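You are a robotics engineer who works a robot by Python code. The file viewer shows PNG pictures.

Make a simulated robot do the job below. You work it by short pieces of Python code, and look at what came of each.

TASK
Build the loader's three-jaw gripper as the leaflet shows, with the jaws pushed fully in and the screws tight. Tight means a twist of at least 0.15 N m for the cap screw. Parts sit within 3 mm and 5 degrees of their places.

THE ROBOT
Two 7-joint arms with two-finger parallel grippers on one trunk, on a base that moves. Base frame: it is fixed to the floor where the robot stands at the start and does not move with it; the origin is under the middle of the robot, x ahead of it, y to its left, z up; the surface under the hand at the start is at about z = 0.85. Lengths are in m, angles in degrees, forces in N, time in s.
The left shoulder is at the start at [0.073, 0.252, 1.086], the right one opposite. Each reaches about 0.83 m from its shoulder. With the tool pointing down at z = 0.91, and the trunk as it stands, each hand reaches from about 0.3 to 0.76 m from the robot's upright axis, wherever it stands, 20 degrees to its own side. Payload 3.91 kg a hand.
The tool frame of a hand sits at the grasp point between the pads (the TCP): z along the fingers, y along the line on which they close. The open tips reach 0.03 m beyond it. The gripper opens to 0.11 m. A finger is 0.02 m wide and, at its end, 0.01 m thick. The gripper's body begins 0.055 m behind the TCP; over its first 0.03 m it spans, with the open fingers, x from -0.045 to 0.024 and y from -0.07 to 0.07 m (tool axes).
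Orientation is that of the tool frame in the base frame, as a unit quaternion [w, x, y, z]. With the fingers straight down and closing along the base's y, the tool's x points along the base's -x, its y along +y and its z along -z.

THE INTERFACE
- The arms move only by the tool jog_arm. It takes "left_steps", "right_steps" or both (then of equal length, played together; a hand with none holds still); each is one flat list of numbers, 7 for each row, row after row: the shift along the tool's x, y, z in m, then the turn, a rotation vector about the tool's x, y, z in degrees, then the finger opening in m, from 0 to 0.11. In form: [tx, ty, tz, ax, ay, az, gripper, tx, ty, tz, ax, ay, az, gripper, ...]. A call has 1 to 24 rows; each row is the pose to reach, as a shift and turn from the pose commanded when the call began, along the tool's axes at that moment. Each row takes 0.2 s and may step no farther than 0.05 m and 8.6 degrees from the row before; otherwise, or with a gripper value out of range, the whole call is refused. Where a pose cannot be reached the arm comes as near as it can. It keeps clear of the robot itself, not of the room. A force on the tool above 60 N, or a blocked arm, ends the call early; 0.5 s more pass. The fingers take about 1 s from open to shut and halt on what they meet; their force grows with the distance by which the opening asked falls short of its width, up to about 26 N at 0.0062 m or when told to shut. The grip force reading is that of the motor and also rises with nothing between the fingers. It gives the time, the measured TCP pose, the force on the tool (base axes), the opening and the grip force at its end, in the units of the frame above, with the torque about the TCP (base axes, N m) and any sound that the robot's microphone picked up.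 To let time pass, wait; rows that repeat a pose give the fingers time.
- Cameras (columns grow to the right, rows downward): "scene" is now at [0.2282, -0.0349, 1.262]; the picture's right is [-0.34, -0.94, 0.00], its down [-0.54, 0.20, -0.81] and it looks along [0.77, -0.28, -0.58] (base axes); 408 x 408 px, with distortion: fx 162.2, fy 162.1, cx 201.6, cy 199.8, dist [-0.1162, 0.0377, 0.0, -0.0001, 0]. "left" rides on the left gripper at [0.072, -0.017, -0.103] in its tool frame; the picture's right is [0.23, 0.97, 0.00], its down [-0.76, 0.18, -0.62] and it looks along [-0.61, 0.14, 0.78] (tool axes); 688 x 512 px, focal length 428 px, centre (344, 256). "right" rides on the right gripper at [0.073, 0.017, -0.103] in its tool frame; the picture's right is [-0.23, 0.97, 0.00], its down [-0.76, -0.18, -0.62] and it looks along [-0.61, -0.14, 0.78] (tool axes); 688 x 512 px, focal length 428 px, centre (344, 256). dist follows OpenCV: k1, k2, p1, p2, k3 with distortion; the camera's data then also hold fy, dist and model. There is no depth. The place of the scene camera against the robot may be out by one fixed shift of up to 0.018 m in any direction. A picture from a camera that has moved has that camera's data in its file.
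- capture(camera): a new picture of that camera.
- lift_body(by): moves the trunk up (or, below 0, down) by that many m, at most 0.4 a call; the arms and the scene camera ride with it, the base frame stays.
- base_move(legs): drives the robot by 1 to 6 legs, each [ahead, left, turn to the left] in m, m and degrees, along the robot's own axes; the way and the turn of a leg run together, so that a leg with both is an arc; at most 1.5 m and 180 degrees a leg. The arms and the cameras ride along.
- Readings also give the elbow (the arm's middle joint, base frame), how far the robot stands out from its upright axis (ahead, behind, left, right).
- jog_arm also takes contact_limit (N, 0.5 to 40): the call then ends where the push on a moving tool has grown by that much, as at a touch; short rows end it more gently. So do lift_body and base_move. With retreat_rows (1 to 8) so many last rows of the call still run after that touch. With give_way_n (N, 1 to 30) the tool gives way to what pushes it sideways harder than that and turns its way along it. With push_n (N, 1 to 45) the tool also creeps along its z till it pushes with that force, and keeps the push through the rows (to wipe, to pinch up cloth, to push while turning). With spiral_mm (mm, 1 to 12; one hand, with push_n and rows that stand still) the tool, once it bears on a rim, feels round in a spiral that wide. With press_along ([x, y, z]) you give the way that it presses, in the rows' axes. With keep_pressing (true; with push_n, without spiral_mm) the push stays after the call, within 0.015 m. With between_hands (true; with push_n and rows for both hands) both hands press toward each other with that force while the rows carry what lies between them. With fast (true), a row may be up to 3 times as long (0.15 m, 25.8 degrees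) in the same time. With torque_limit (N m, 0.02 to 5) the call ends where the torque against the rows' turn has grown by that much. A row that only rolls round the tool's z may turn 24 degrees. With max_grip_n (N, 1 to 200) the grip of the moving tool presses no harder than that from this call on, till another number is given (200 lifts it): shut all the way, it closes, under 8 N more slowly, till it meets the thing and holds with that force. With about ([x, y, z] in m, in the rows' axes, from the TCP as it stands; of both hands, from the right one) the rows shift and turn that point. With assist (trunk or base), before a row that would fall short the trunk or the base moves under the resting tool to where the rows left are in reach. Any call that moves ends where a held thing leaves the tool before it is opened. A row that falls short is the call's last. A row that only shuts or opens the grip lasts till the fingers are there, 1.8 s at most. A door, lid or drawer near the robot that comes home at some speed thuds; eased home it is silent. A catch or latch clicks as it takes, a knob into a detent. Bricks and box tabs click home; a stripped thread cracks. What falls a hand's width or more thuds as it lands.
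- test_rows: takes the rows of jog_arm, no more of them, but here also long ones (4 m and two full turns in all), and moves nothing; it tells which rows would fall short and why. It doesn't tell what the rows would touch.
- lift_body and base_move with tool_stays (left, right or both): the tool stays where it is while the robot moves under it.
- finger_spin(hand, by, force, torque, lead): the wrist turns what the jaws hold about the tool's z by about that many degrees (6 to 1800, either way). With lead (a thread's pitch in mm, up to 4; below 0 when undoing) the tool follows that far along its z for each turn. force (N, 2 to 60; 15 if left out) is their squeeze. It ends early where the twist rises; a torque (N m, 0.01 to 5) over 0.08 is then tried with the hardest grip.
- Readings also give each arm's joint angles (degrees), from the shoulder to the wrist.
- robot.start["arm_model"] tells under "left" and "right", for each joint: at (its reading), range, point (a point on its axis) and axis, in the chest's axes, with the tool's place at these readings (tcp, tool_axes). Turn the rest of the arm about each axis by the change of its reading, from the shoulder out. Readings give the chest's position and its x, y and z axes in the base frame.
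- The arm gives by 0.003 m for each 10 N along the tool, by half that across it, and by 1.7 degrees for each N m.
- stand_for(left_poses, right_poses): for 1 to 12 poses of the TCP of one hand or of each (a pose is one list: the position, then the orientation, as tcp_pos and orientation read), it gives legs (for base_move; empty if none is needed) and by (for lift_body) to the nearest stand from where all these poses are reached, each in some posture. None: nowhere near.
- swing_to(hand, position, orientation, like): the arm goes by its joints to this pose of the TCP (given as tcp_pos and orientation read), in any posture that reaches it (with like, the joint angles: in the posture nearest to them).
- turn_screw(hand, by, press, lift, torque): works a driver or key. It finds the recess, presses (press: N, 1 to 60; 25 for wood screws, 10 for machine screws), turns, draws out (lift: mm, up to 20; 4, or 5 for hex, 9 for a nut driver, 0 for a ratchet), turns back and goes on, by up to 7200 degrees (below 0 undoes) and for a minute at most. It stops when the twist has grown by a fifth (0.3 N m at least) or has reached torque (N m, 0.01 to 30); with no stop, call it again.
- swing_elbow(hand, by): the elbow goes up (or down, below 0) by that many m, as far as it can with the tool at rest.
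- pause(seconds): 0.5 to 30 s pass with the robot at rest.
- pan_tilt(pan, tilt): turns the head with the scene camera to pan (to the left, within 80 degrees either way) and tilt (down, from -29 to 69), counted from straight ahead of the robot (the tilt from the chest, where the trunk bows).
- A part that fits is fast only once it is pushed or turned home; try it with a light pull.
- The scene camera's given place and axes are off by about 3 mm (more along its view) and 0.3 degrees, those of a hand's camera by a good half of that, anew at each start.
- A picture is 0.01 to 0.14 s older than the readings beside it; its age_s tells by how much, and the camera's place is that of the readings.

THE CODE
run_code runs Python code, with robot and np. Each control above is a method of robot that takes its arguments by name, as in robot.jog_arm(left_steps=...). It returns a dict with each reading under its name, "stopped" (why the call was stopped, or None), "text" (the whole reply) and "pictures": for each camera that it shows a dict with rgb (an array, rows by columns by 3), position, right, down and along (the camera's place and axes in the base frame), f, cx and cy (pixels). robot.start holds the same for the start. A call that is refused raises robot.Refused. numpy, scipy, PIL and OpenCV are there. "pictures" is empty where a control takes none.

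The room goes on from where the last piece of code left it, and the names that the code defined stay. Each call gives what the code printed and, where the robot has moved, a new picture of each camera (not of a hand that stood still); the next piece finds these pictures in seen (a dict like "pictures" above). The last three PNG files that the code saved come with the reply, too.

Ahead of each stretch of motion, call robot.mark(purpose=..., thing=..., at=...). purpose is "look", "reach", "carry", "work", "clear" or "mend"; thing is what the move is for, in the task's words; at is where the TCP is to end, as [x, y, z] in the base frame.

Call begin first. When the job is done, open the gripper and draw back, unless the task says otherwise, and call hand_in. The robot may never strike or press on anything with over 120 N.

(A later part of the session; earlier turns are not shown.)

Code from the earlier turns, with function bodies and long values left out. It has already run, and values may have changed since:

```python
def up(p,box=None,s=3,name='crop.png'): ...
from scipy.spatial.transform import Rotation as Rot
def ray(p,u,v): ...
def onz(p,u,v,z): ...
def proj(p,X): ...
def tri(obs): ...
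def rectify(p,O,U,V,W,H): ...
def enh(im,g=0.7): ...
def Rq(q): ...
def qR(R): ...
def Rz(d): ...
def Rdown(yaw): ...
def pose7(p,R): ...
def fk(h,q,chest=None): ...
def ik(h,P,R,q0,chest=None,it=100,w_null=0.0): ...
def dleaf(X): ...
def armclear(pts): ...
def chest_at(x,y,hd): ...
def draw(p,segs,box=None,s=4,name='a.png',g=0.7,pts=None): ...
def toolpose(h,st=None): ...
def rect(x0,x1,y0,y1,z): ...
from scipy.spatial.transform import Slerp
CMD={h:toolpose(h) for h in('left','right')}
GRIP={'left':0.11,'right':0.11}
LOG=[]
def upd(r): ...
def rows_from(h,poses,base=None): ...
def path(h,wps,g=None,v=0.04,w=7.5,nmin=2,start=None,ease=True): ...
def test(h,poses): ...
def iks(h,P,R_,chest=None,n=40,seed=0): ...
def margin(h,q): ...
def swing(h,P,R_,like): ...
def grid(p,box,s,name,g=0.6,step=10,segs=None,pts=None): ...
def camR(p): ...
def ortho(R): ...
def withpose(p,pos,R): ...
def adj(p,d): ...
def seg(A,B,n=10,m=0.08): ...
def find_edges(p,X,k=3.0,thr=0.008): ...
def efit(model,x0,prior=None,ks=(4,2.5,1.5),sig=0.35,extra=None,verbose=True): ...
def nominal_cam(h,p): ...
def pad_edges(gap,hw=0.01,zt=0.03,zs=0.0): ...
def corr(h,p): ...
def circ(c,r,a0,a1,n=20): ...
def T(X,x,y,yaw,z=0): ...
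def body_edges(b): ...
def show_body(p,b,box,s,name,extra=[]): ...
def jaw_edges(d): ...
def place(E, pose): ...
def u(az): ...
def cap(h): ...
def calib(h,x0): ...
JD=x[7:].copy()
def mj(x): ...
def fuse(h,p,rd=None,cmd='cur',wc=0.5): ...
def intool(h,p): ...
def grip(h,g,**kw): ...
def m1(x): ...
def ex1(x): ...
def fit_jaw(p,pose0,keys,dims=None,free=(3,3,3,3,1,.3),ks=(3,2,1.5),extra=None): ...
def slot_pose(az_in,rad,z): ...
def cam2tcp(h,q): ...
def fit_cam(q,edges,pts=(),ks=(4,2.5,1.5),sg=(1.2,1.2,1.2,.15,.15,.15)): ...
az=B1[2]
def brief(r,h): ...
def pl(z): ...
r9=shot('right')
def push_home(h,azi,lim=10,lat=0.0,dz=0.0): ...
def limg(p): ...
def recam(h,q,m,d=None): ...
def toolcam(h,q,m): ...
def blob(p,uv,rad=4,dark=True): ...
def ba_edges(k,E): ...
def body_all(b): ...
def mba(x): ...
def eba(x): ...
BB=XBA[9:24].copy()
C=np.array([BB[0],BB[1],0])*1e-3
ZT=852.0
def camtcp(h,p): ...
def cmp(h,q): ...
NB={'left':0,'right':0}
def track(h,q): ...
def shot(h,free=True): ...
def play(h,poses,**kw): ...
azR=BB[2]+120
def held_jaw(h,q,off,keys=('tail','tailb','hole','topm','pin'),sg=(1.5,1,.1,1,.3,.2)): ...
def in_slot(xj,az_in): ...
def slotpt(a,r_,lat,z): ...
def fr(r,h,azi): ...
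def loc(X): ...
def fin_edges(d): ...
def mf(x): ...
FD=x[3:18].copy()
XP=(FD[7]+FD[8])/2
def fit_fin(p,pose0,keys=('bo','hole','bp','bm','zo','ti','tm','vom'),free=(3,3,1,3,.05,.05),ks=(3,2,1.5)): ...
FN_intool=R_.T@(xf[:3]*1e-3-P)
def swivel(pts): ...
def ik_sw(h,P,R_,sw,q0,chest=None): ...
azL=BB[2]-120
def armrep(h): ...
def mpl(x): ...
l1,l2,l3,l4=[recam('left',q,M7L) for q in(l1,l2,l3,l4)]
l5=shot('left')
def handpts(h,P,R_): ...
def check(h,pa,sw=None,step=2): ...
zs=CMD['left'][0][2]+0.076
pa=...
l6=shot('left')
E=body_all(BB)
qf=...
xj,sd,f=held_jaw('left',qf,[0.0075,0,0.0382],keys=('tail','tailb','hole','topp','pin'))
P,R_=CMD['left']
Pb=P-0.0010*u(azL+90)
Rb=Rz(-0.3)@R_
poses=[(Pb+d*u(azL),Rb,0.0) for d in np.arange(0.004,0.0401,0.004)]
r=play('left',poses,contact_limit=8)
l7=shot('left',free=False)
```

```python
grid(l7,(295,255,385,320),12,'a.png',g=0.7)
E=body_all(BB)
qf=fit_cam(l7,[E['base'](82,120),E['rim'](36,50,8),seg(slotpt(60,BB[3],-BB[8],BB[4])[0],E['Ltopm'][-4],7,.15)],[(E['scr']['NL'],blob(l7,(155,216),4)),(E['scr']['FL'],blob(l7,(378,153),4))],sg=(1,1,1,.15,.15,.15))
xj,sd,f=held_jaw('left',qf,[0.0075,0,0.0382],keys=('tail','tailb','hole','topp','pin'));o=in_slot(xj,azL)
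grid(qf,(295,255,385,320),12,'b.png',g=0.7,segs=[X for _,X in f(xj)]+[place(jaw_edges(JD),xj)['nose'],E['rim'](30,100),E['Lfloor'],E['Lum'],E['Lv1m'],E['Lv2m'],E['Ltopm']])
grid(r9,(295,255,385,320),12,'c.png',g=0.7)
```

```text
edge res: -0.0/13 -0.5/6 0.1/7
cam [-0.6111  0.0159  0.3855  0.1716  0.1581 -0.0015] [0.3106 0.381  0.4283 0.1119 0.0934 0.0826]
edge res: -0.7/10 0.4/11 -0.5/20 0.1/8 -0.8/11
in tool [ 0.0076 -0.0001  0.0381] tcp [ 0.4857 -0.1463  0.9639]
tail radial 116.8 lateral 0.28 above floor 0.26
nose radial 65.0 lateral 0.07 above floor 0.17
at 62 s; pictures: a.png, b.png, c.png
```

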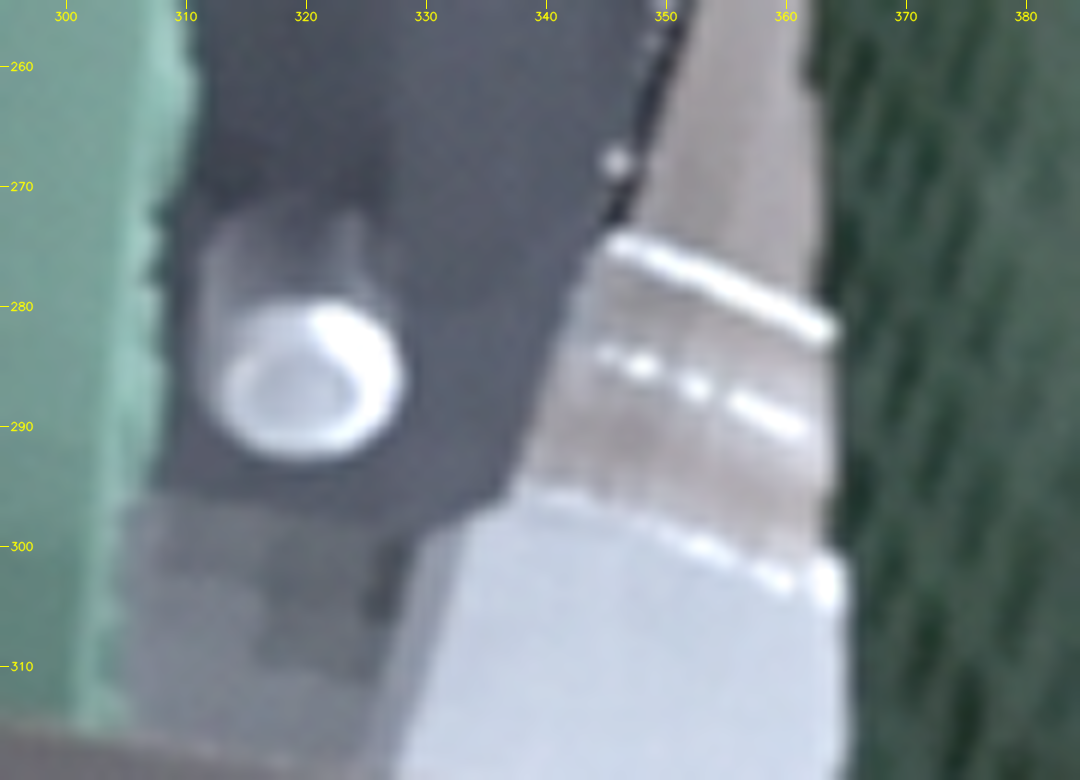

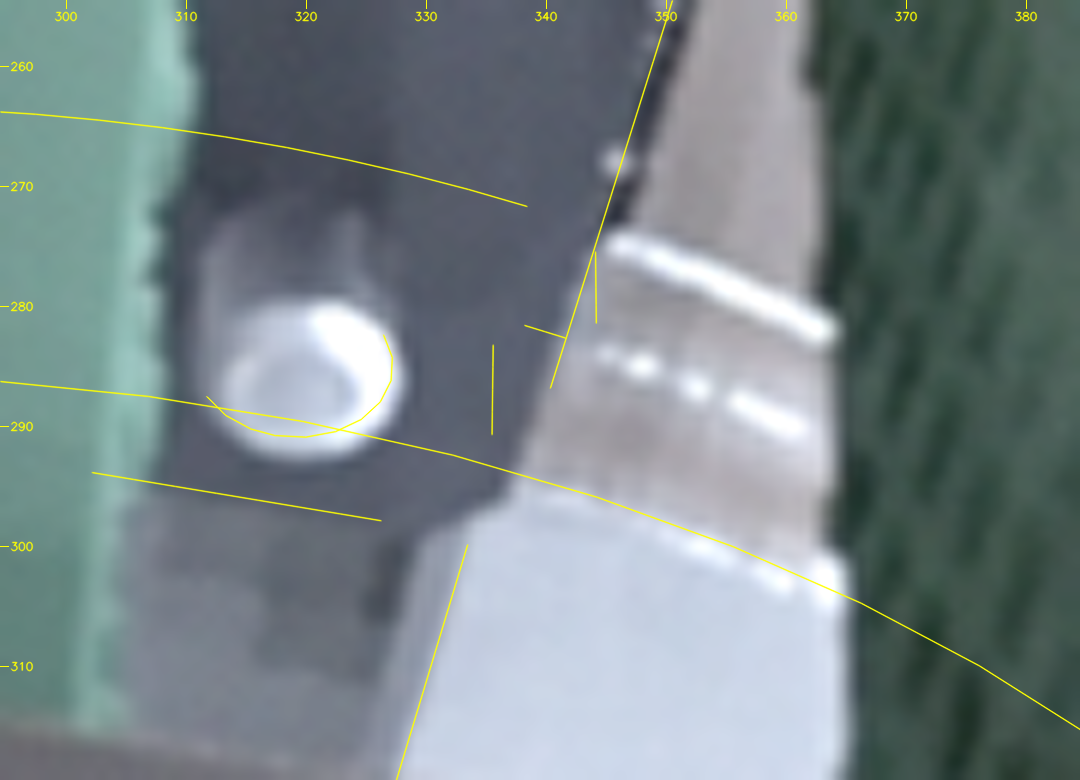

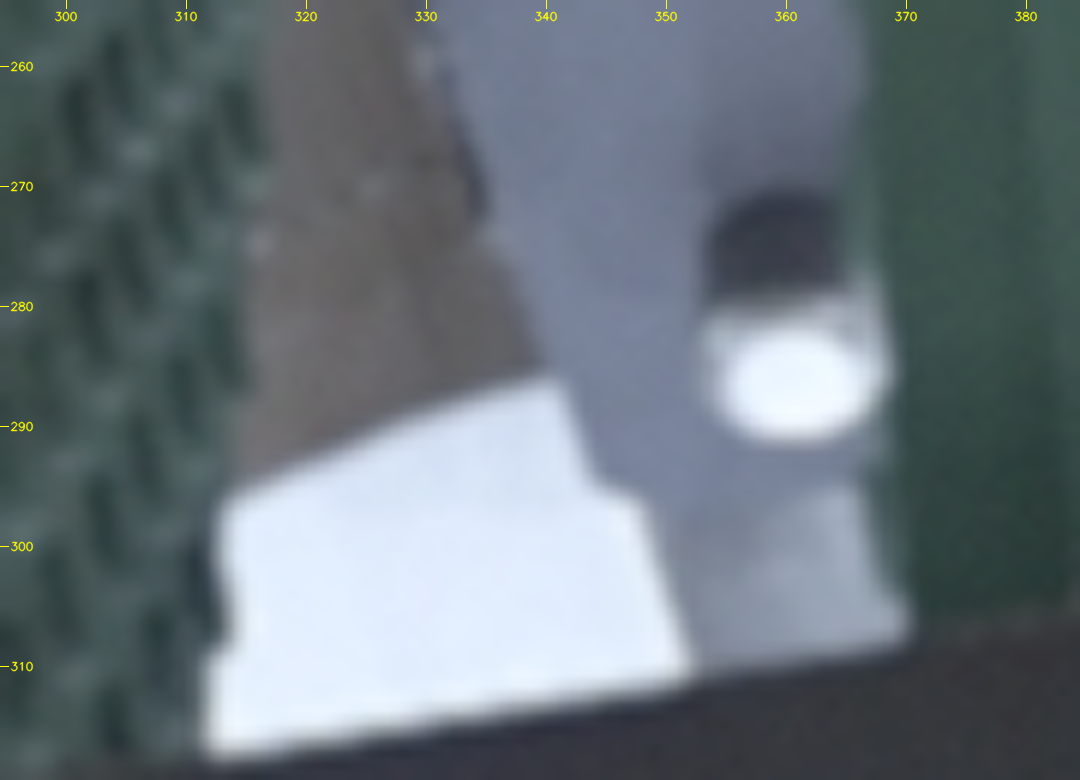

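```python
P,R_=CMD['left'];Pb=P+[0,0,0.0015]-0.0005*u(azL)-0.0002*u(azL+90)
poses=[(Pb,R_,0.0)]+[(Pb+d*u(azL),R_,0.0) for d in np.arange(0.002,0.0301,0.004)]
r=play('left',poses,contact_limit=8)
fr(r,'left',azL);armrep('left')
```

```text
t=63.0 left P=[ 0.4851 -0.147   0.9649] yaw=-141.4 tilt=0.2 F=[0.5, 0.7, -0.9] T=[-0.04, -0.01, 0.0] gap=0.017 gf=26.3 q=[102.6, 25.0, -113.9, 108.9, 86.7, -68.1, -27.0] elb=[0.5713, 0.126, 1.274] ["stopped in row 4 (left hand): the force on the tool changed by as much as was asked; the commanded pose now lies on the row's line, as far along as the tool got"]
  cmd now [ 0.4841 -0.1458  0.9667]
radial 108.0 lateral 0.5 z 964.9 | F along -0.8 left -0.2 up -0.9 | T roll 0.04 pitch -0.02 yaw 0.00
left swivel 17 arm-to-leaflet 0.097
at 63 s; pictures: scene
```

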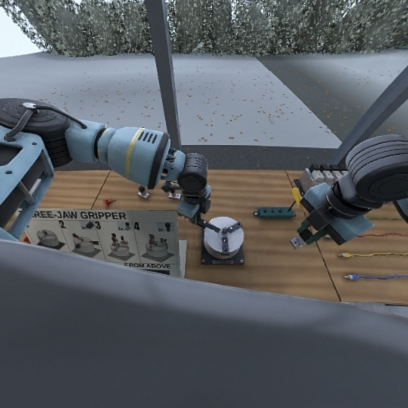

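```python
l8=shot('left',free=False);cmp('left',l8);cmp('left',l7)
qf=fit_cam(l8,[E['base'](82,120),E['rim'](36,50,8),seg(slotpt(60,BB[3],-BB[8],BB[4])[0],E['Ltopm'][-4],7,.25)],[(E['scr']['NL'],blob(l8,(155,214),4)),(E['scr']['FL'],blob(l8,(378,151),4))],sg=(1,1,1,.15,.15,.15))
xj,sd,f=held_jaw('left',qf,[0.0075,0,0.0382],keys=('tail','tailb','hole','topp','pin'));o=in_slot(xj,azL)
grid(l8,(295,255,385,320),12,'a.png',g=0.7)
grid(qf,(295,255,385,320),12,'b.png',g=0.7,segs=[X for _,X in f(xj)]+[place(jaw_edges(JD),xj)[k] for k in('nose','flp','botp')]+[E['rim'](30,100),E['Lfloor'],E['Lum'],E['Lv1m'],E['Lv2m'],E['Ltopm']])
```

```text
cmd [ 0.4841 -0.1458  0.9667] read-cmd [ 0.9917 -1.2372 -1.8435] cam-cmd [ 0.75    0.6655 -1.6423] rot cam [ 0.078  -0.3717  0.2877]
cmd [ 0.4841 -0.1458  0.9667] read-cmd [ 0.9917 -1.2372 -1.8435] cam-cmd [ 1.5403 -1.4126 -2.3442] rot cam [ 0.1467 -0.2851  0.0402]
edge res: -0.0/14 0.2/6 0.1/7
cam [-0.8976  0.9198  0.3384  0.0521  0.1542  0.0773] [0.3135 0.3781 0.4294 0.1116 0.0939 0.0823]
edge res: -0.5/10 1.1/11 -0.5/20 0.5/14 -0.3/11
in tool [ 0.0073 -0.0001  0.038 ] tcp [ 0.484  -0.1464  0.9652]
tail radial 115.1 lateral -0.62 above floor 1.60
nose radial 63.2 lateral -0.45 above floor 1.72
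at 63 s; pictures: a.png, b.png
```

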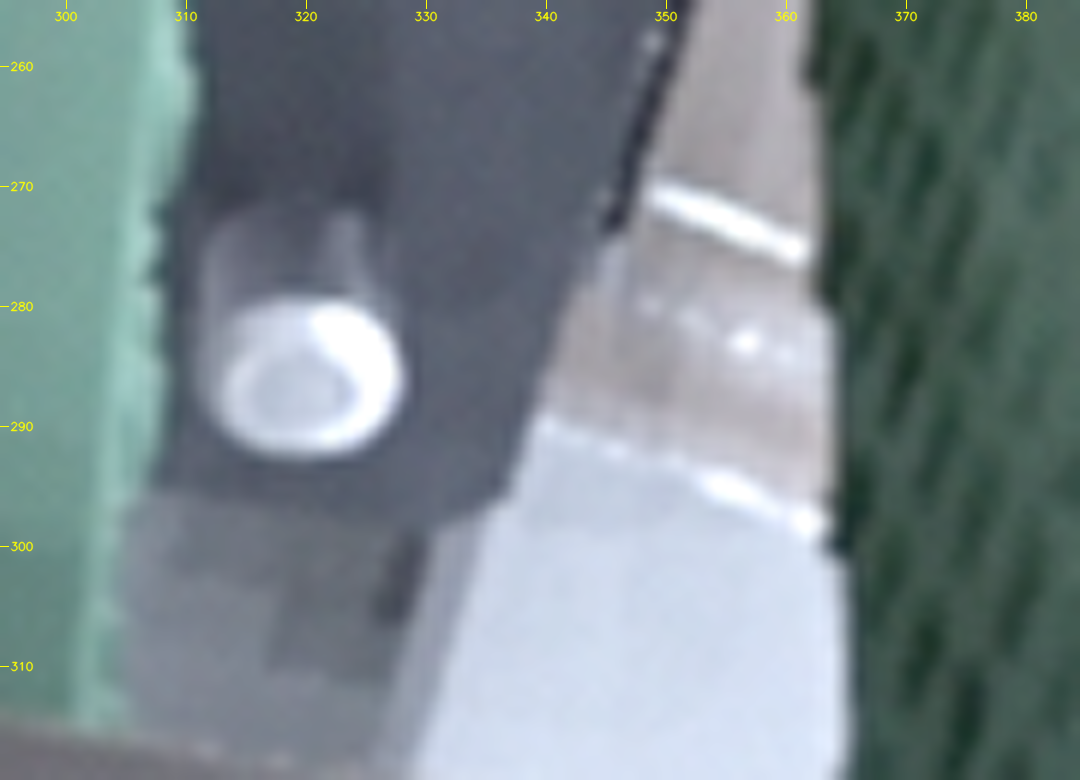

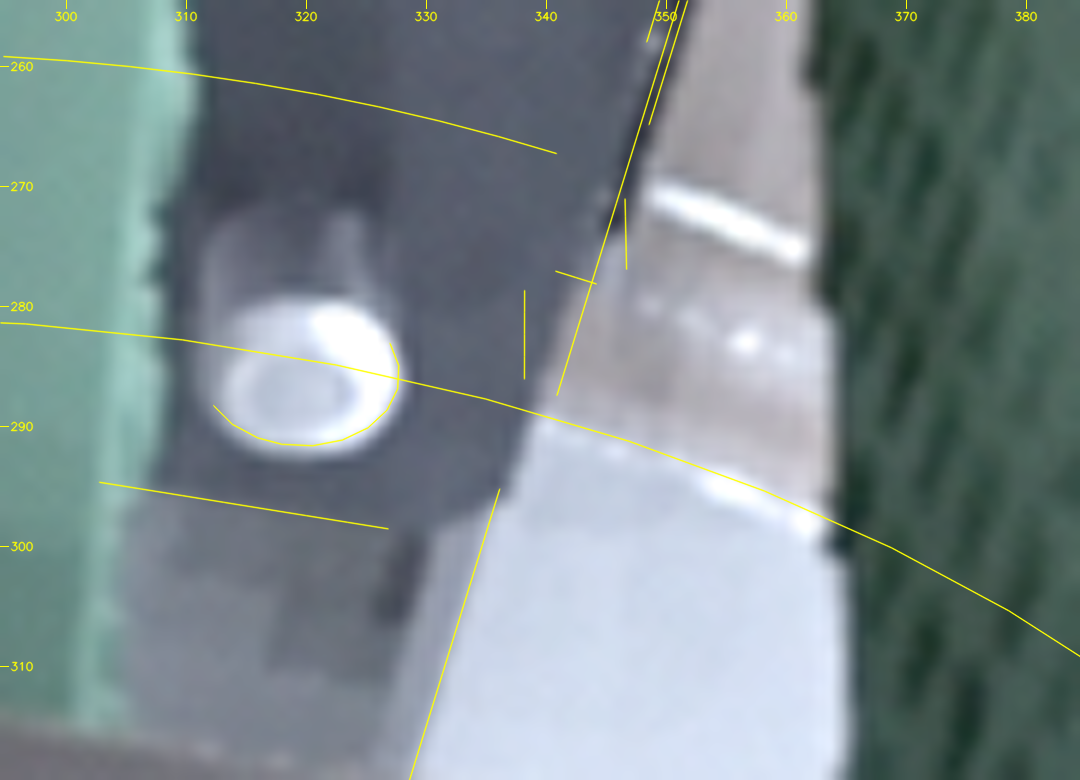

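```python
P,R_=CMD['left'];Pb=P+0.0012*u(azL)
r=play('left',[(Pb,R_,0.0)]*4)
fr(r,'left',azL);print([l for l in r['text'].split('\n') if 'mean' in l])
```

```text
t=63.9 left P=[ 0.4833 -0.1476  0.966 ] yaw=-141.2 tilt=0.5 F=[1.9, 1.6, 2.1] T=[-0.01, -0.03, 0.02] gap=0.017 gf=25.9 q=[102.7, 24.8, -113.9, 108.9, 86.7, -68.2, -26.8] elb=[0.5721, 0.1265, 1.2759] []
radial 106.2 lateral -0.2 z 966.0 | F along -2.5 left -0.1 up 2.1 | T roll 0.03 pitch 0.02 yaw 0.02
['left_mean force: [2.1, 1.61, 0.5]', 'right_mean force: [0.12, -0.14, -1.39]']
at 64 s; pictures: scene
```

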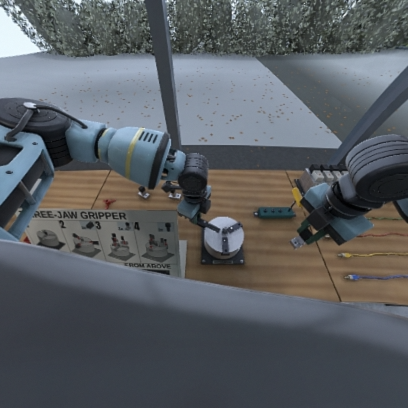

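```python
P,R_=CMD['left'];Pb=P+[0,0,0.0008]
poses=[(Pb,R_,0.0)]+[(Pb+d*u(azL),R_,0.0) for d in np.arange(0.003,0.0271,0.004)]
r=play('left',poses,contact_limit=8)
fr(r,'left',azL);armrep('left')
```

```text
t=65.9 left P=[ 0.462  -0.1649  0.9655] yaw=-141.5 tilt=0.0 F=[1.6, 0.4, -3.3] T=[0.07, -0.08, 0.04] gap=0.017 gf=25.6 q=[101.9, 21.2, -112.6, 108.4, 87.0, -68.7, -23.8] elb=[0.5666, 0.1032, 1.2681] []
radial 78.7 lateral 0.0 z 965.5 | F along -1.5 left 0.7 up -3.3 | T roll -0.00 pitch 0.11 yaw 0.04
left swivel 17 arm-to-leaflet 0.094
at 66 s; pictures: scene, left
```

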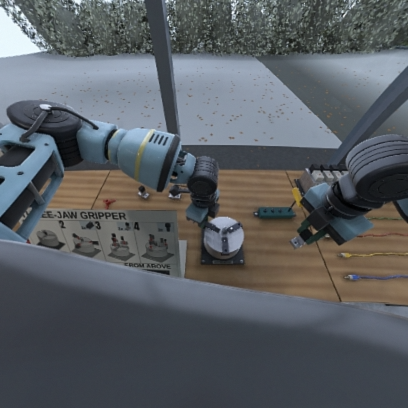

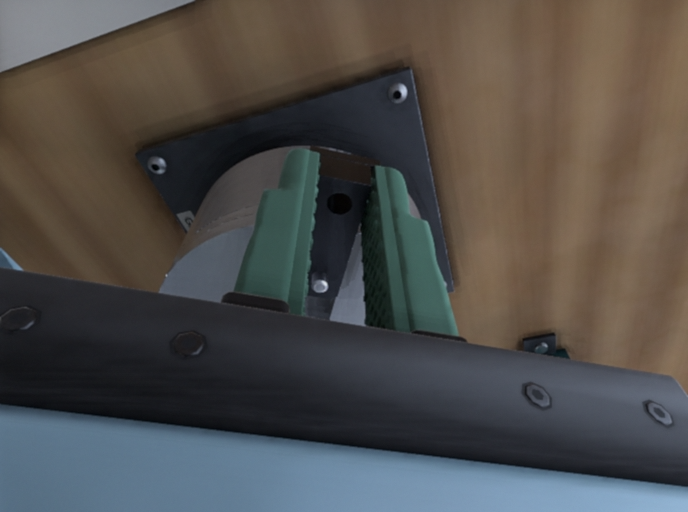

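```python
l9=shot('left',free=False)
robot.mark(purpose='work',thing='third jaw, pushed fully in',at=[float(v) for v in slot_pose(azL,0.079,0.966)])
r=push_home('left',azL)
fr(r,'left',azL);armrep('left')
l10=shot('left',free=False)
```

```text
t=67.7 left P=[ 0.4788 -0.1491  0.9673] yaw=-141.5 tilt=0.1 F=[-0.5, 0.5, 0.6] T=[-0.03, 0.0, 0.01] gap=0.0041 gf=0.0 q=[102.1, 24.6, -112.9, 109.0, 86.9, -68.7, -26.6] elb=[0.5722, 0.1247, 1.2673] []
t=69.8 left P=[ 0.4608 -0.1641  0.9663] yaw=-141.2 tilt=0.5 F=[3.2, 2.0, 0.7] T=[0.0, -0.04, 0.01] gap=0.0041 gf=0.0 q=[102.5, 20.6, -113.1, 108.4, 87.2, -68.8, -23.2] elb=[0.5696, 0.0997, 1.2678] ["stopped in row 7 (left hand): the force on the tool changed by as much as was asked; the commanded pose now lies on the row's line, as far along as the tool got"]
  cmd now [ 0.461  -0.1643  0.9675]
radial 0.07830358786948768
radial 78.3 lateral -1.4 z 966.3 | F along -3.7 left 0.4 up 0.7 | T roll 0.03 pitch 0.03 yaw 0.01
left swivel 17 arm-to-leaflet 0.093
at 70 s; pictures: scene, left
```

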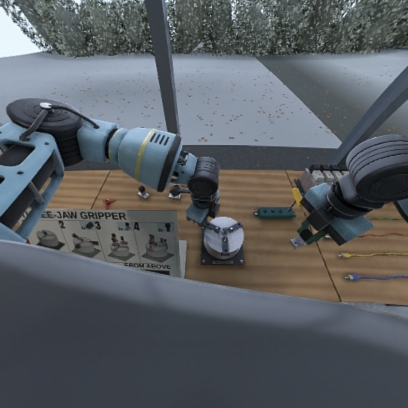

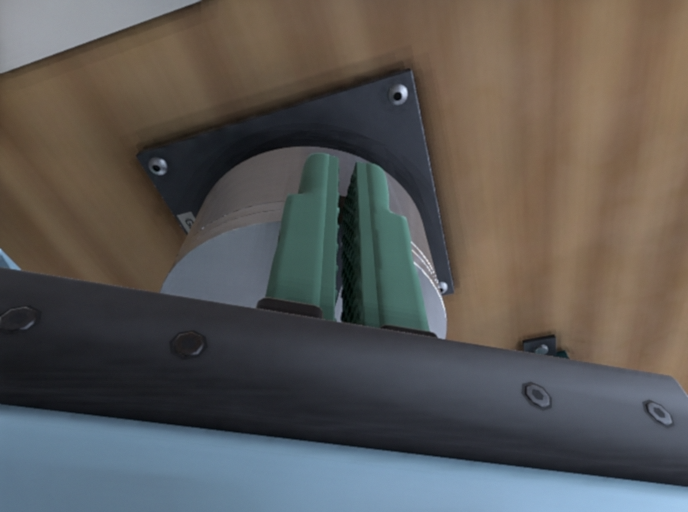

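```python
Hp1=tri([(l4,125.7,202),(l5,98.5,241.5),(l2,621.7,162.7)]);print(Hp1)
Hp=onz(l4,125.7,202,0.8635)
e1=onz(l4,158,197,0.8635);e2=onz(l4,170,277,0.8635);y1=np.degrees(np.arctan2(*(e1-e2)[1::-1]));print(Hp,y1)
F1=np.r_[(Hp-FD[5]*1e-3*u(y1))[:2]*1e3,ZT,y1]
xf,sd,f=fit_fin(l4,F1,keys=('bi','pinh','zi'),free=(3,3,.3,4,.05,.05),ks=(4,2,1.5));print(xf)
F1=xf[:4]
grid(l4,(40,160,200,300),6,'a.png',segs=list(place(fin_edges(FD),F1).values()))
H2=onz(l2,500.5,153.3,0.8635);H2b=onz(l1,208,198.5,0.8635);P2=onz(l1,229.3,214.7,0.8635);y2=np.degrees(np.arctan2(*(P2-H2b)[1::-1]));print(H2,H2b,y2)
F2=np.r_[((H2+H2b)/2-FD[3]*1e-3*u(y2))[:2]*1e3,ZT,y2]
grid(l2,(470,120,560,200),10,'b.png',segs=list(place(fin_edges(FD),F2).values()))
```

```text
(array([0.7222, 0.0096, 0.865 ]), [array([0. , 1.9]), array([-1.1,  1.9]), array([-0.8, -1.1])])
[0.7225 0.0092 0.8635] -145.6598712122723
edge res: -0.0/12 0.0/20 -0.0/12
[ 755.7741   34.0955  852.0032 -143.342     0.0003    0.0001]
[ 0.6704 -0.1241  0.8635] [ 0.6691 -0.1241  0.8635] 56.4051724283031
at 70 s; pictures: a.png, b.png
```

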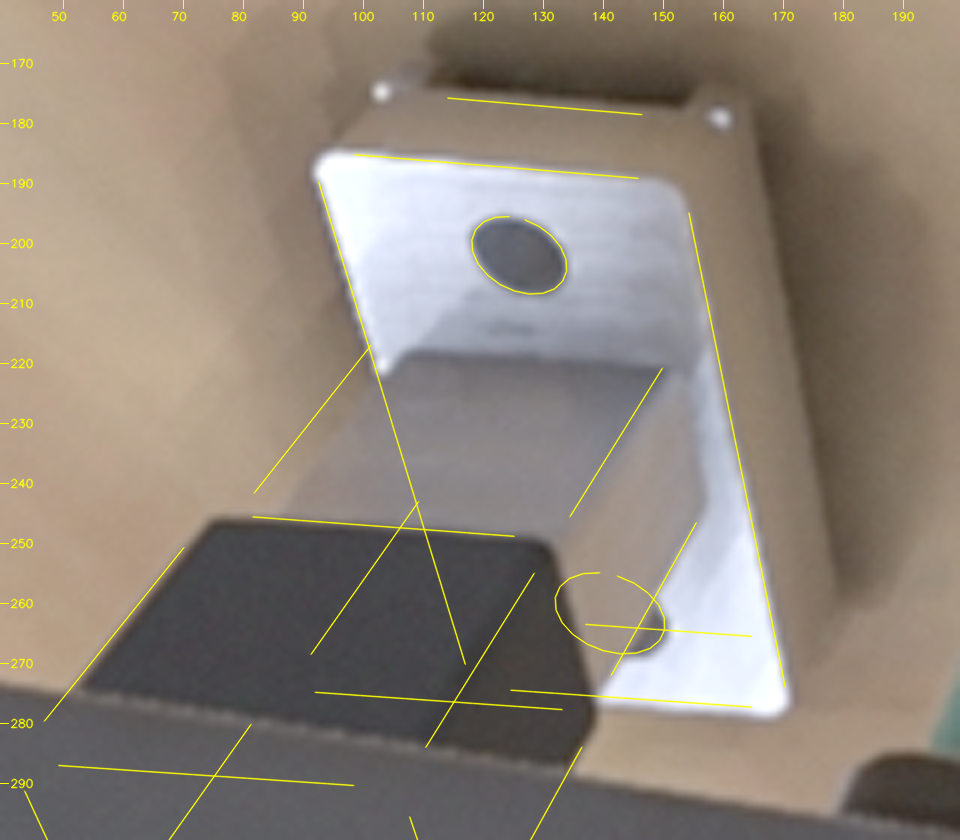

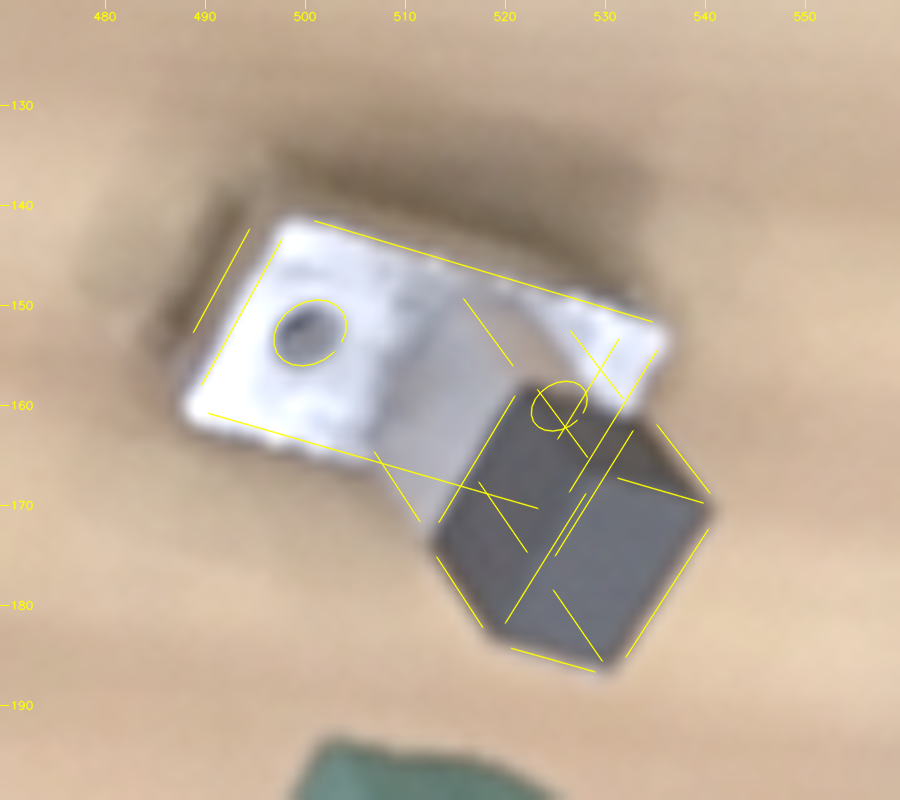

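```python
def stretch(h,pa,n):
    P,R_=CMD[h];Ps=np.array([P]+[a[0] for a in pa]);Rs=Rot.from_matrix(np.array([R_]+[a[1] for a in pa]));gs=[GRIP[h]]+[a[2] for a in pa]
    s=np.linspace(0,len(pa),n+1)[1:];t=np.arange(len(pa)+1);RR=Slerp(t,Rs)(s)
    return [(np.array([np.interp(x,t,Ps[:,i]) for i in range(3)]),RR[k].as_matrix(),float(np.interp(x,t,gs))) for k,x in enumerate(s)]
def play2(pl,pr,**kw):
    n=max(len(pl),len(pr));pp={'left':stretch('left',pl,n),'right':stretch('right',pr,n)}
    k=int(np.ceil(n/24));m=int(np.ceil(n/k))
    for i in range(0,n,m):
        r=robot.jog_arm(**{h+'_steps':rows_from(h,pp[h][i:i+m]) for h in pp},**kw);upd(r);LOG.append(r);bad=False
        for h in pp:
            a=pp[h][i:i+m][-1];GRIP[h]=a[2];P,R_=toolpose(h,r)
            if r['stopped'] or np.linalg.norm(P-a[0])>0.008: CMD[h]=(P,R_);NB[h]=0;bad=True;print(h,'cmd reset; aim',a[0])
            else: CMD[h]=(a[0],a[1])
        if bad: break
    brief(r,'left');brief(r,'right');return r
G1=F1[:3]*1e-3+XP*1e-3*u(F1[3]);G1[2]=0.9215
P,R_=CMD['left']
pl=path('left',[(P-0.012*u(azL)+[0,0,0.008],R_),([0.53,-0.11,0.995],Rdown(-142)),([0.67,-0.022,0.99],Rdown(-143)),(G1+[0,0,0.032],Rdown(F1[3]))],g=0.036,v=0.035)
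Ph=slot_pose(azR,0.0393,1.026)
pr=path('right',[([0.31,-0.335,1.085],Rdown(93)),(Ph+[-0.012,-0.012,0.018],Rdown(98)),(Ph,Rdown(azR))],v=0.02)
print(len(pl),len(pr));check('left',pl+[(G1,Rdown(F1[3]),0)],15);test('left',pl+[(G1,Rdown(F1[3]),0.03)]);test('right',pr)
```

```text
11 11
arm axis to leaflet [0.115 0.145 0.155 0.154 0.136 0.112] 
hand to leaflet [0.031 0.05  0.087 0.127 0.17  0.193] 
j7 [-31. -42. -54. -67. -79. -82.]
test: every row is in reach
test: every row is in reach
at 70 s; pictures: scene
```

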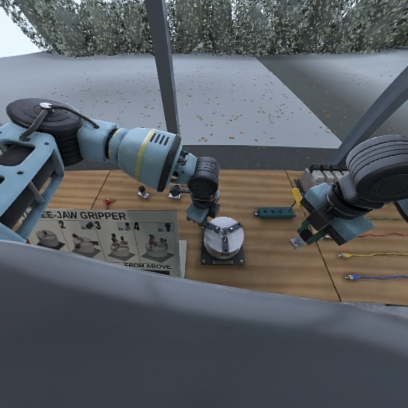

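```python
robot.mark(purpose='carry',thing='first finger, to the right-hand jaw (left hand reaches for the second finger)',at=[float(v) for v in slot_pose(azR,0.0393,1.011)])
r=play2(pl,pr);armrep('left')
NB['left']=0
r21=shot('right');l11=shot('left');cmp('right',r21);cmp('left',l11)
def jaw_home(azi,rt=67.9,z=None): 
    X=(C*1e3-rt*u(azi));return np.r_[X[0],X[1],BB[5] if z is None else z,azi]
E=body_all(BB)
js=[v for a in(az,azR,azL) for k,v in place(jaw_edges(JD),jaw_home(a)).items() if k in('topp','topm','tail','nose','hole','pin')]
grid(r21,(180,0,560,330),3.3,'a.png',segs=js+[E['rim'](0,360,90)],pts=list(E['scr'].values()))
grid(l11,(250,20,440,280),4.5,'b.png',segs=list(place(fin_edges(FD),F1).values()))
```

```text
t=72.6 left P=[0.732  0.0161 0.9537] yaw=-143.2 tilt=0.2 F=[0.2, 0.7, -0.2] T=[-0.03, 0.04, -0.01] gap=0.0365 gf=0.0 q=[100.2, 47.5, -114.4, 80.3, 95.6, -67.8, -81.2] elb=[0.5708, 0.2557, 1.2534] []
t=72.6 right P=[ 0.4069 -0.2511  1.0246] yaw=98.6 tilt=0.1 F=[-0.3, -1.0, -1.9] T=[0.0, -0.02, 0.0] gap=0.0215 gf=26.2 q=[88.0, 21.6, -86.8, 109.1, 81.3, -92.5, -42.1] elb=[0.2091, -0.492, 1.2053] []
left swivel 19 arm-to-leaflet 0.139
cmd [ 0.4066 -0.2522  1.0252] read-cmd [ 0.3376  1.1185 -0.6338] cam-cmd [-0.2392  0.4267 -0.8985] rot cam [ 0.0107 -0.019   0.1088]
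cmd [0.7316 0.0165 0.9536] read-cmd [ 0.3522 -0.3575  0.1059] cam-cmd [-0.3522  0.3575 -0.1059] rot cam [-0.0188 -0.1992  0.0759]
at 73 s; pictures: scene, right, left, a.png, b.png
```

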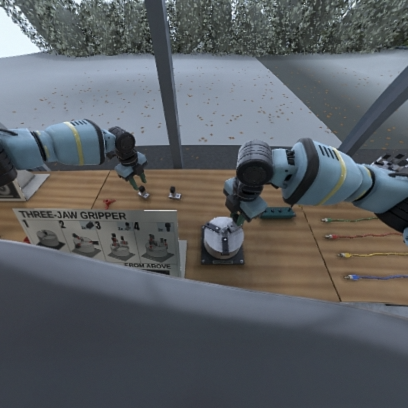

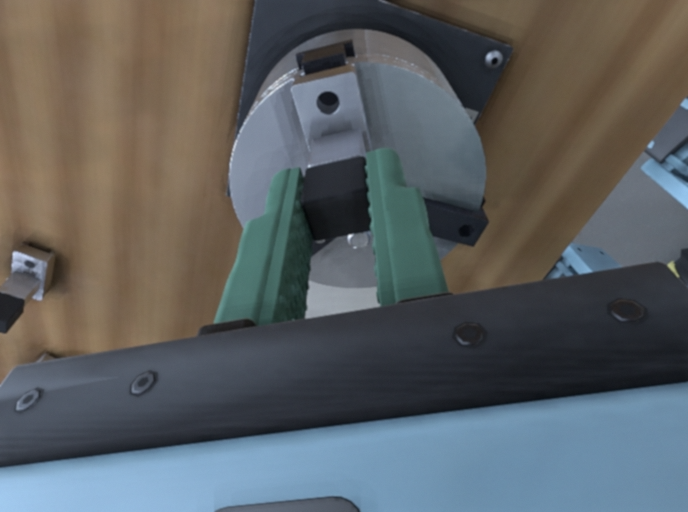

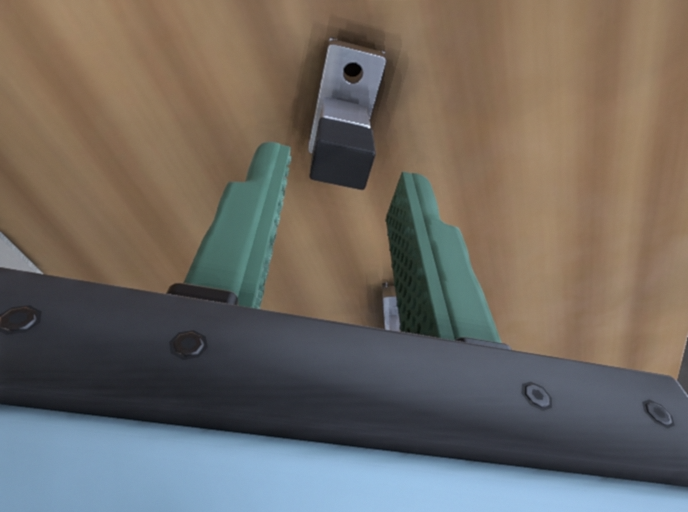

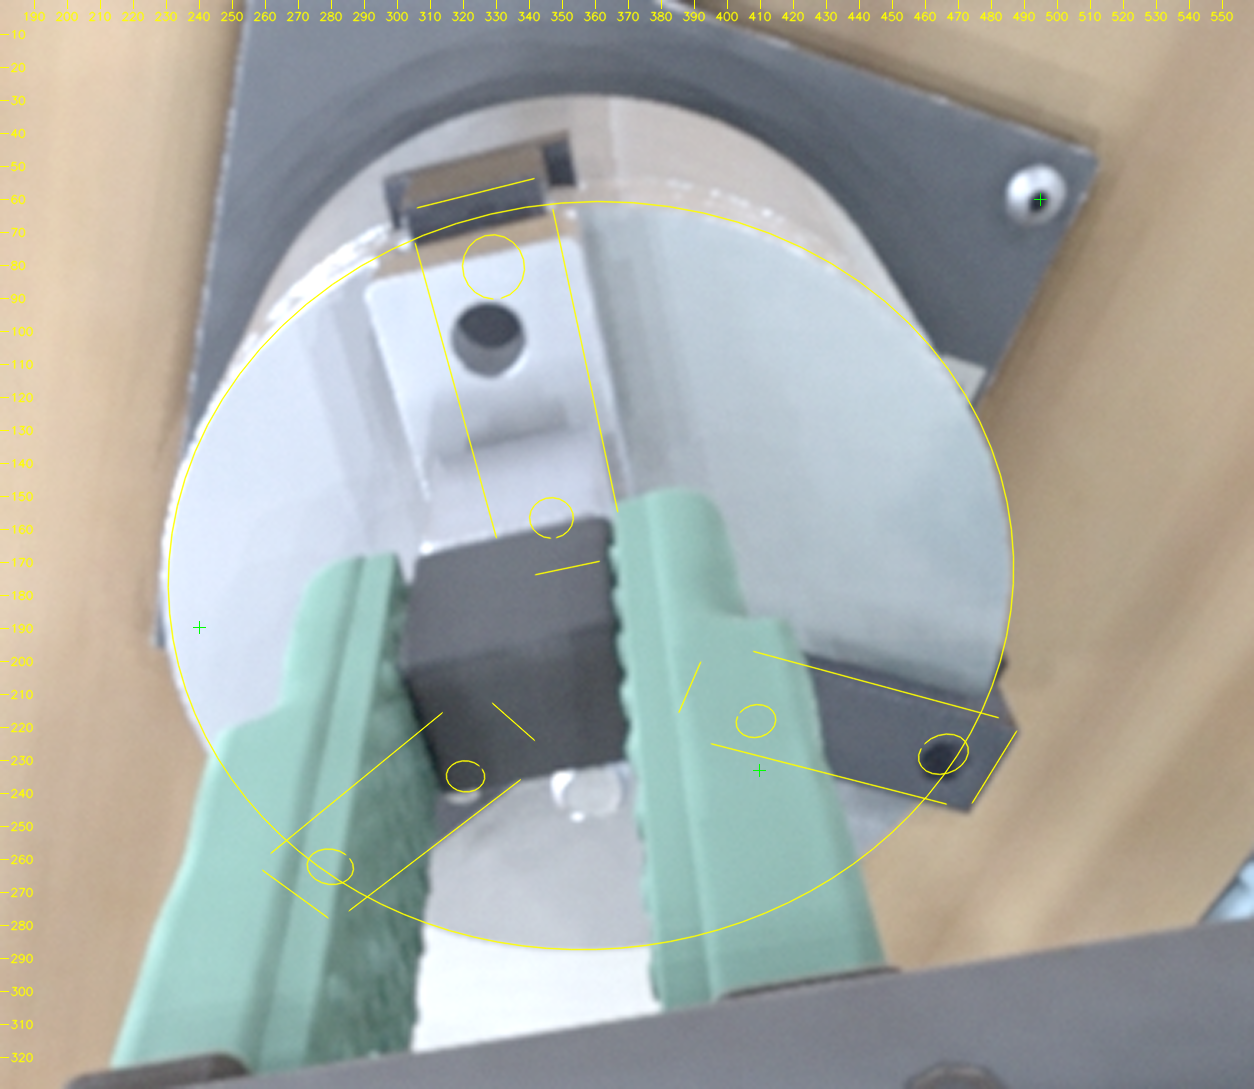

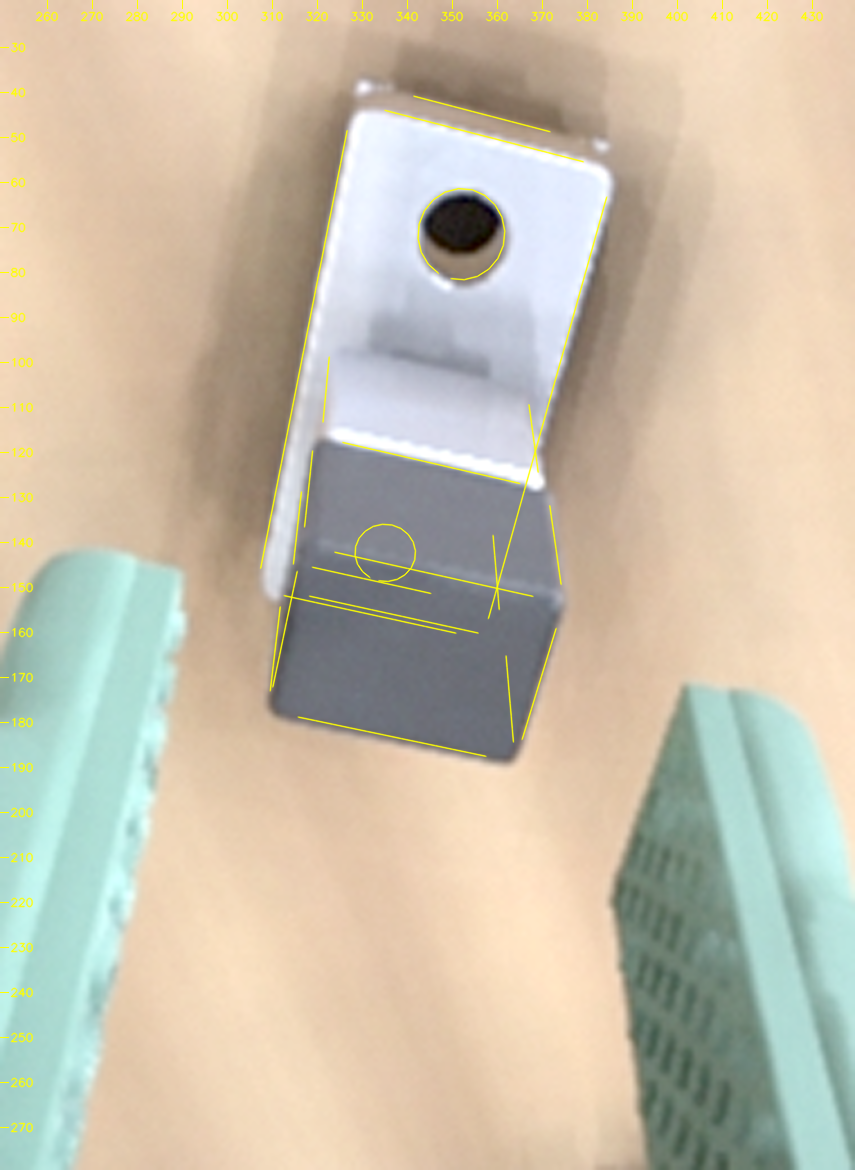

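```python
JR=place(jaw_edges(JD),jaw_home(azR));JNn=place(jaw_edges(JD),jaw_home(az))
ed=[E['rim'](-170,-85,24),E['rim'](-25,32,18),E['rim'](95,125,10),JNn['hole'],JNn['topp'][:7],E['base'](-110,-20,20)]
qf=fit_cam(r21,ed,[(E['scr']['NR'],blob(r21,(494,60),4))],sg=(1,1,1,.12,.12,.12))
def held_fin(h,q,off,sg=(2,2,.15,1,.4,.15)):
    Pt,Rt=cam2tcp(h,q)
    X=(Pt+Rt@np.array(off))*1e3;yaw=np.degrees(np.arctan2(-Rt[1,0],-Rt[0,0]))
    x,sd,f=fit_fin(q,np.r_[X,yaw],keys=('bo','hole','bp','bm','zo','ti'),free=sg);print('in tool',Rt.T@(x[:3]*1e-3-Pt),'tcp',Pt,x[3:]);return x,f
def fin_rel(x,azi):
    R=Rz(x[3])@Rot.from_euler('yx',x[4:6],degrees=True).as_matrix();o=[]
    for n,v in(('screw hole',[FD[3],0,3]),('pin hole',[FD[5],0,3])):
        X=R@np.array(v)+x[:3]-C*1e3;o.append([-X@u(azi),X@u(azi+90),X[2]]);print(n,'radial %.2f lateral %.2f z %.1f'%tuple(o[-1]))
    return np.array(o)
xf,f=held_fin('right',qf,FN_intool);o=fin_rel(xf,azR)
xj,sd=efit(lambda x:[(qf,place(jaw_edges(JD),np.r_[(C*1e3-x[0]*u(azR)+x[1]*u(azR+90))[:2],BB[5],azR])[k]) for k in('tail','tailb','fvp','fvm')],[67.9,0],prior=(np.array([67.9,0]),np.array([2,.5])),ks=(2.5,1.5));print('jaw tail',xj,sd)
grid(qf,(275,30,385,130),10,'a.png',segs=[X for _,X in f(xf)]+[JR[k] for k in('tail','tailb','topp','topm','flp','flm')])
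grid(qf,(215,15,520,300),4,'b.png',segs=ed)
```

```text
edge res: -0.0/23 -0.1/17 0.3/10 0.1/13 -0.0/7 0.1/20
cam [ 1.0008  0.0595  0.7527  0.099   0.0014 -0.2554] [0.3156 0.2405 0.0985 0.0541 0.0775 0.0572]
edge res: 0.1/12 -0.2/20 0.2/6 0.1/6 1.0/12 -0.2/11
in tool [0.0285 0.0002 0.0693] tcp [ 0.4056 -0.2513  1.0241] [98.5362 -0.2786  0.0167]
screw hole radial 57.31 lateral 0.43 z 957.9
pin hole radial 24.63 lateral 0.33 z 958.0
edge res: -0.5/10 0.3/12 0.0/0 -0.0/3
jaw tail [68.0522 -0.3289] [0.0389 0.1104]
at 73 s; pictures: a.png, b.png
```

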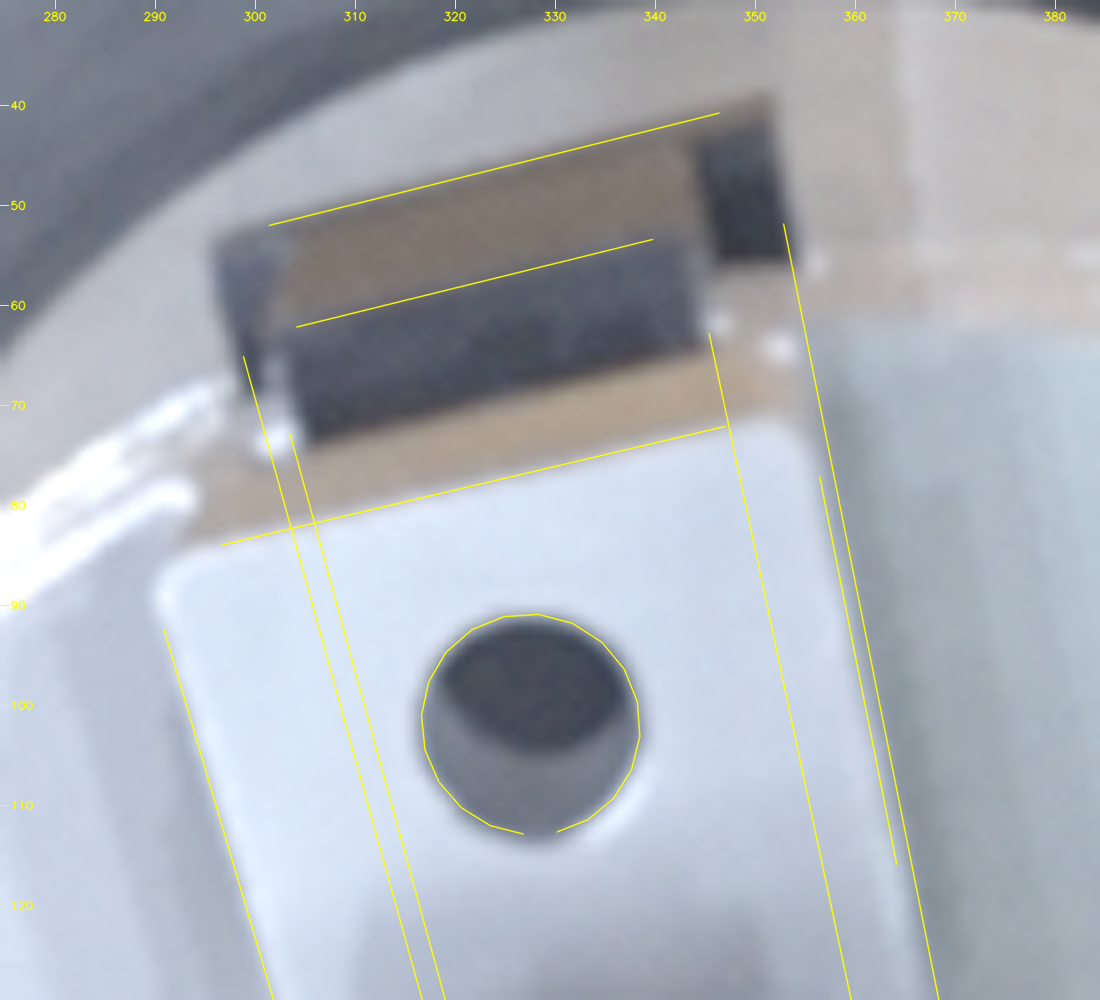

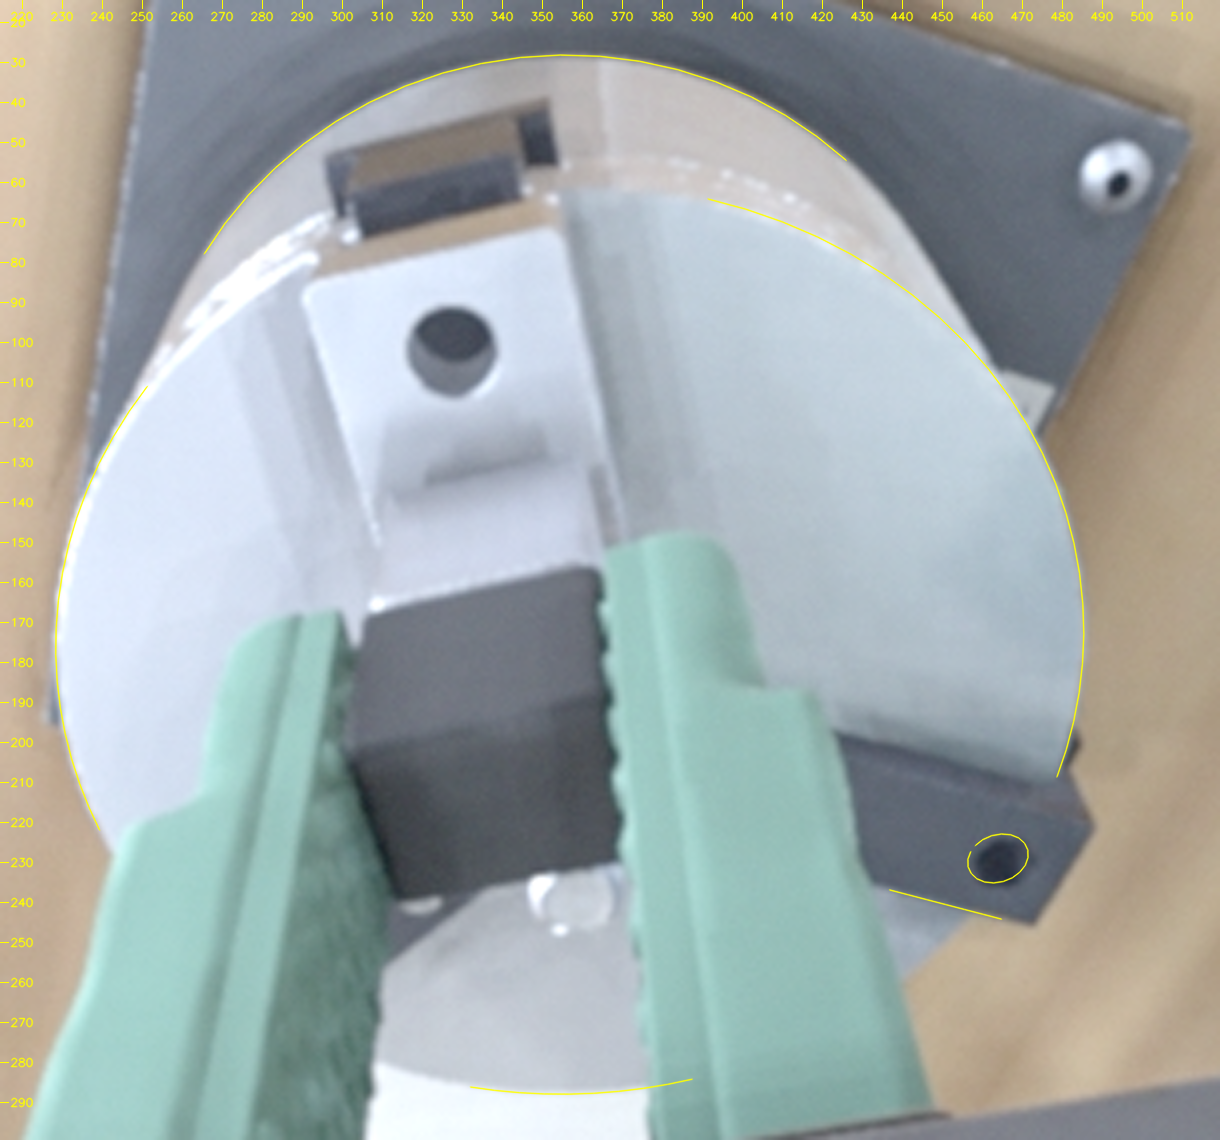

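```python
def seat(h,azi,drad,dlat,dyaw,drop,lim=6,over=0.003):
    P,R_=CMD[h];Pb=P-drad*1e-3*u(azi)+dlat*1e-3*u(azi+90);Rb=Rz(dyaw)@R_
    n=int(np.ceil((drop*1e-3+over-0.002)/0.003))
    poses=[(Pb-[0,0,0.002],Rb,0.0)]+[(Pb-[0,0,s],Rb,0.0) for s in np.linspace(0.002,drop*1e-3+over,n+1)[1:]]
    z0=P[2];r=play(h,poses,contact_limit=lim);fr(r,h,azi);print('dropped %.1f of %.1f'%((z0-r[h+'_tcp_pos'][2])*1e3,drop));return r
r=seat('right',azR,1.9,-0.55,0.15,13.3)
r22=shot('right',free=False)
JNn=place(jaw_edges(JD),jaw_home(az))
ed=[E['rim'](-170,-85,24),E['rim'](-25,32,18),JNn['hole'],JNn['topp'][:7],E['base'](-110,-20,20)]
qf=fit_cam(r22,ed,[(E['scr']['NR'],blob(r22,proj(r22,E['scr']['NR']),5))],sg=(1.2,1.2,1.5,.15,.15,.15),ks=(5,2.5,1.5))
xf,f=held_fin('right',qf,FN_intool);o=fin_rel(xf,azR)
grid(qf,(275,40,385,140),10,'a.png',segs=[X for _,X in f(xf)]+[JR[k] for k in('tail','tailb')])
```

```text
t=74.5 right P=[ 0.4074 -0.2541  1.0133] yaw=98.6 tilt=0.1 F=[0.0, -0.5, -0.1] T=[0.03, -0.01, 0.01] gap=0.0215 gf=25.7 q=[88.2, 21.8, -88.5, 108.7, 80.7, -90.8, -42.6] elb=[0.2102, -0.494, 1.2035] ["stopped in row 6 (right hand): the force on the tool changed by as much as was asked; the commanded pose now lies on the row's line, as far along as the tool got"]
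  cmd now [ 0.4074 -0.254   1.0133]
radial 40.5 lateral -0.7 z 1013.3 | F along -0.5 left 0.1 up -0.1 | T roll -0.01 pitch -0.03 yaw 0.01
dropped 11.9 of 13.3
edge res: 0.0/23 -0.0/17 -0.1/16 -0.1/7 0.0/20
cam [ 0.4447  0.8094  0.3067  0.2134 -0.0186 -0.2671] [0.3337 0.2318 0.1116 0.0546 0.085  0.0613]
edge res: 0.0/12 -0.3/20 0.0/6 0.0/6 0.9/11 -0.3/12
in tool [0.0285 0.0002 0.0693] tcp [ 0.4066 -0.2538  1.0134] [98.4029 -0.1245  0.0182]
screw hole radial 59.98 lateral -0.18 z 947.2
pin hole radial 27.30 lateral -0.36 z 947.3
at 75 s; pictures: scene, right, a.png
```

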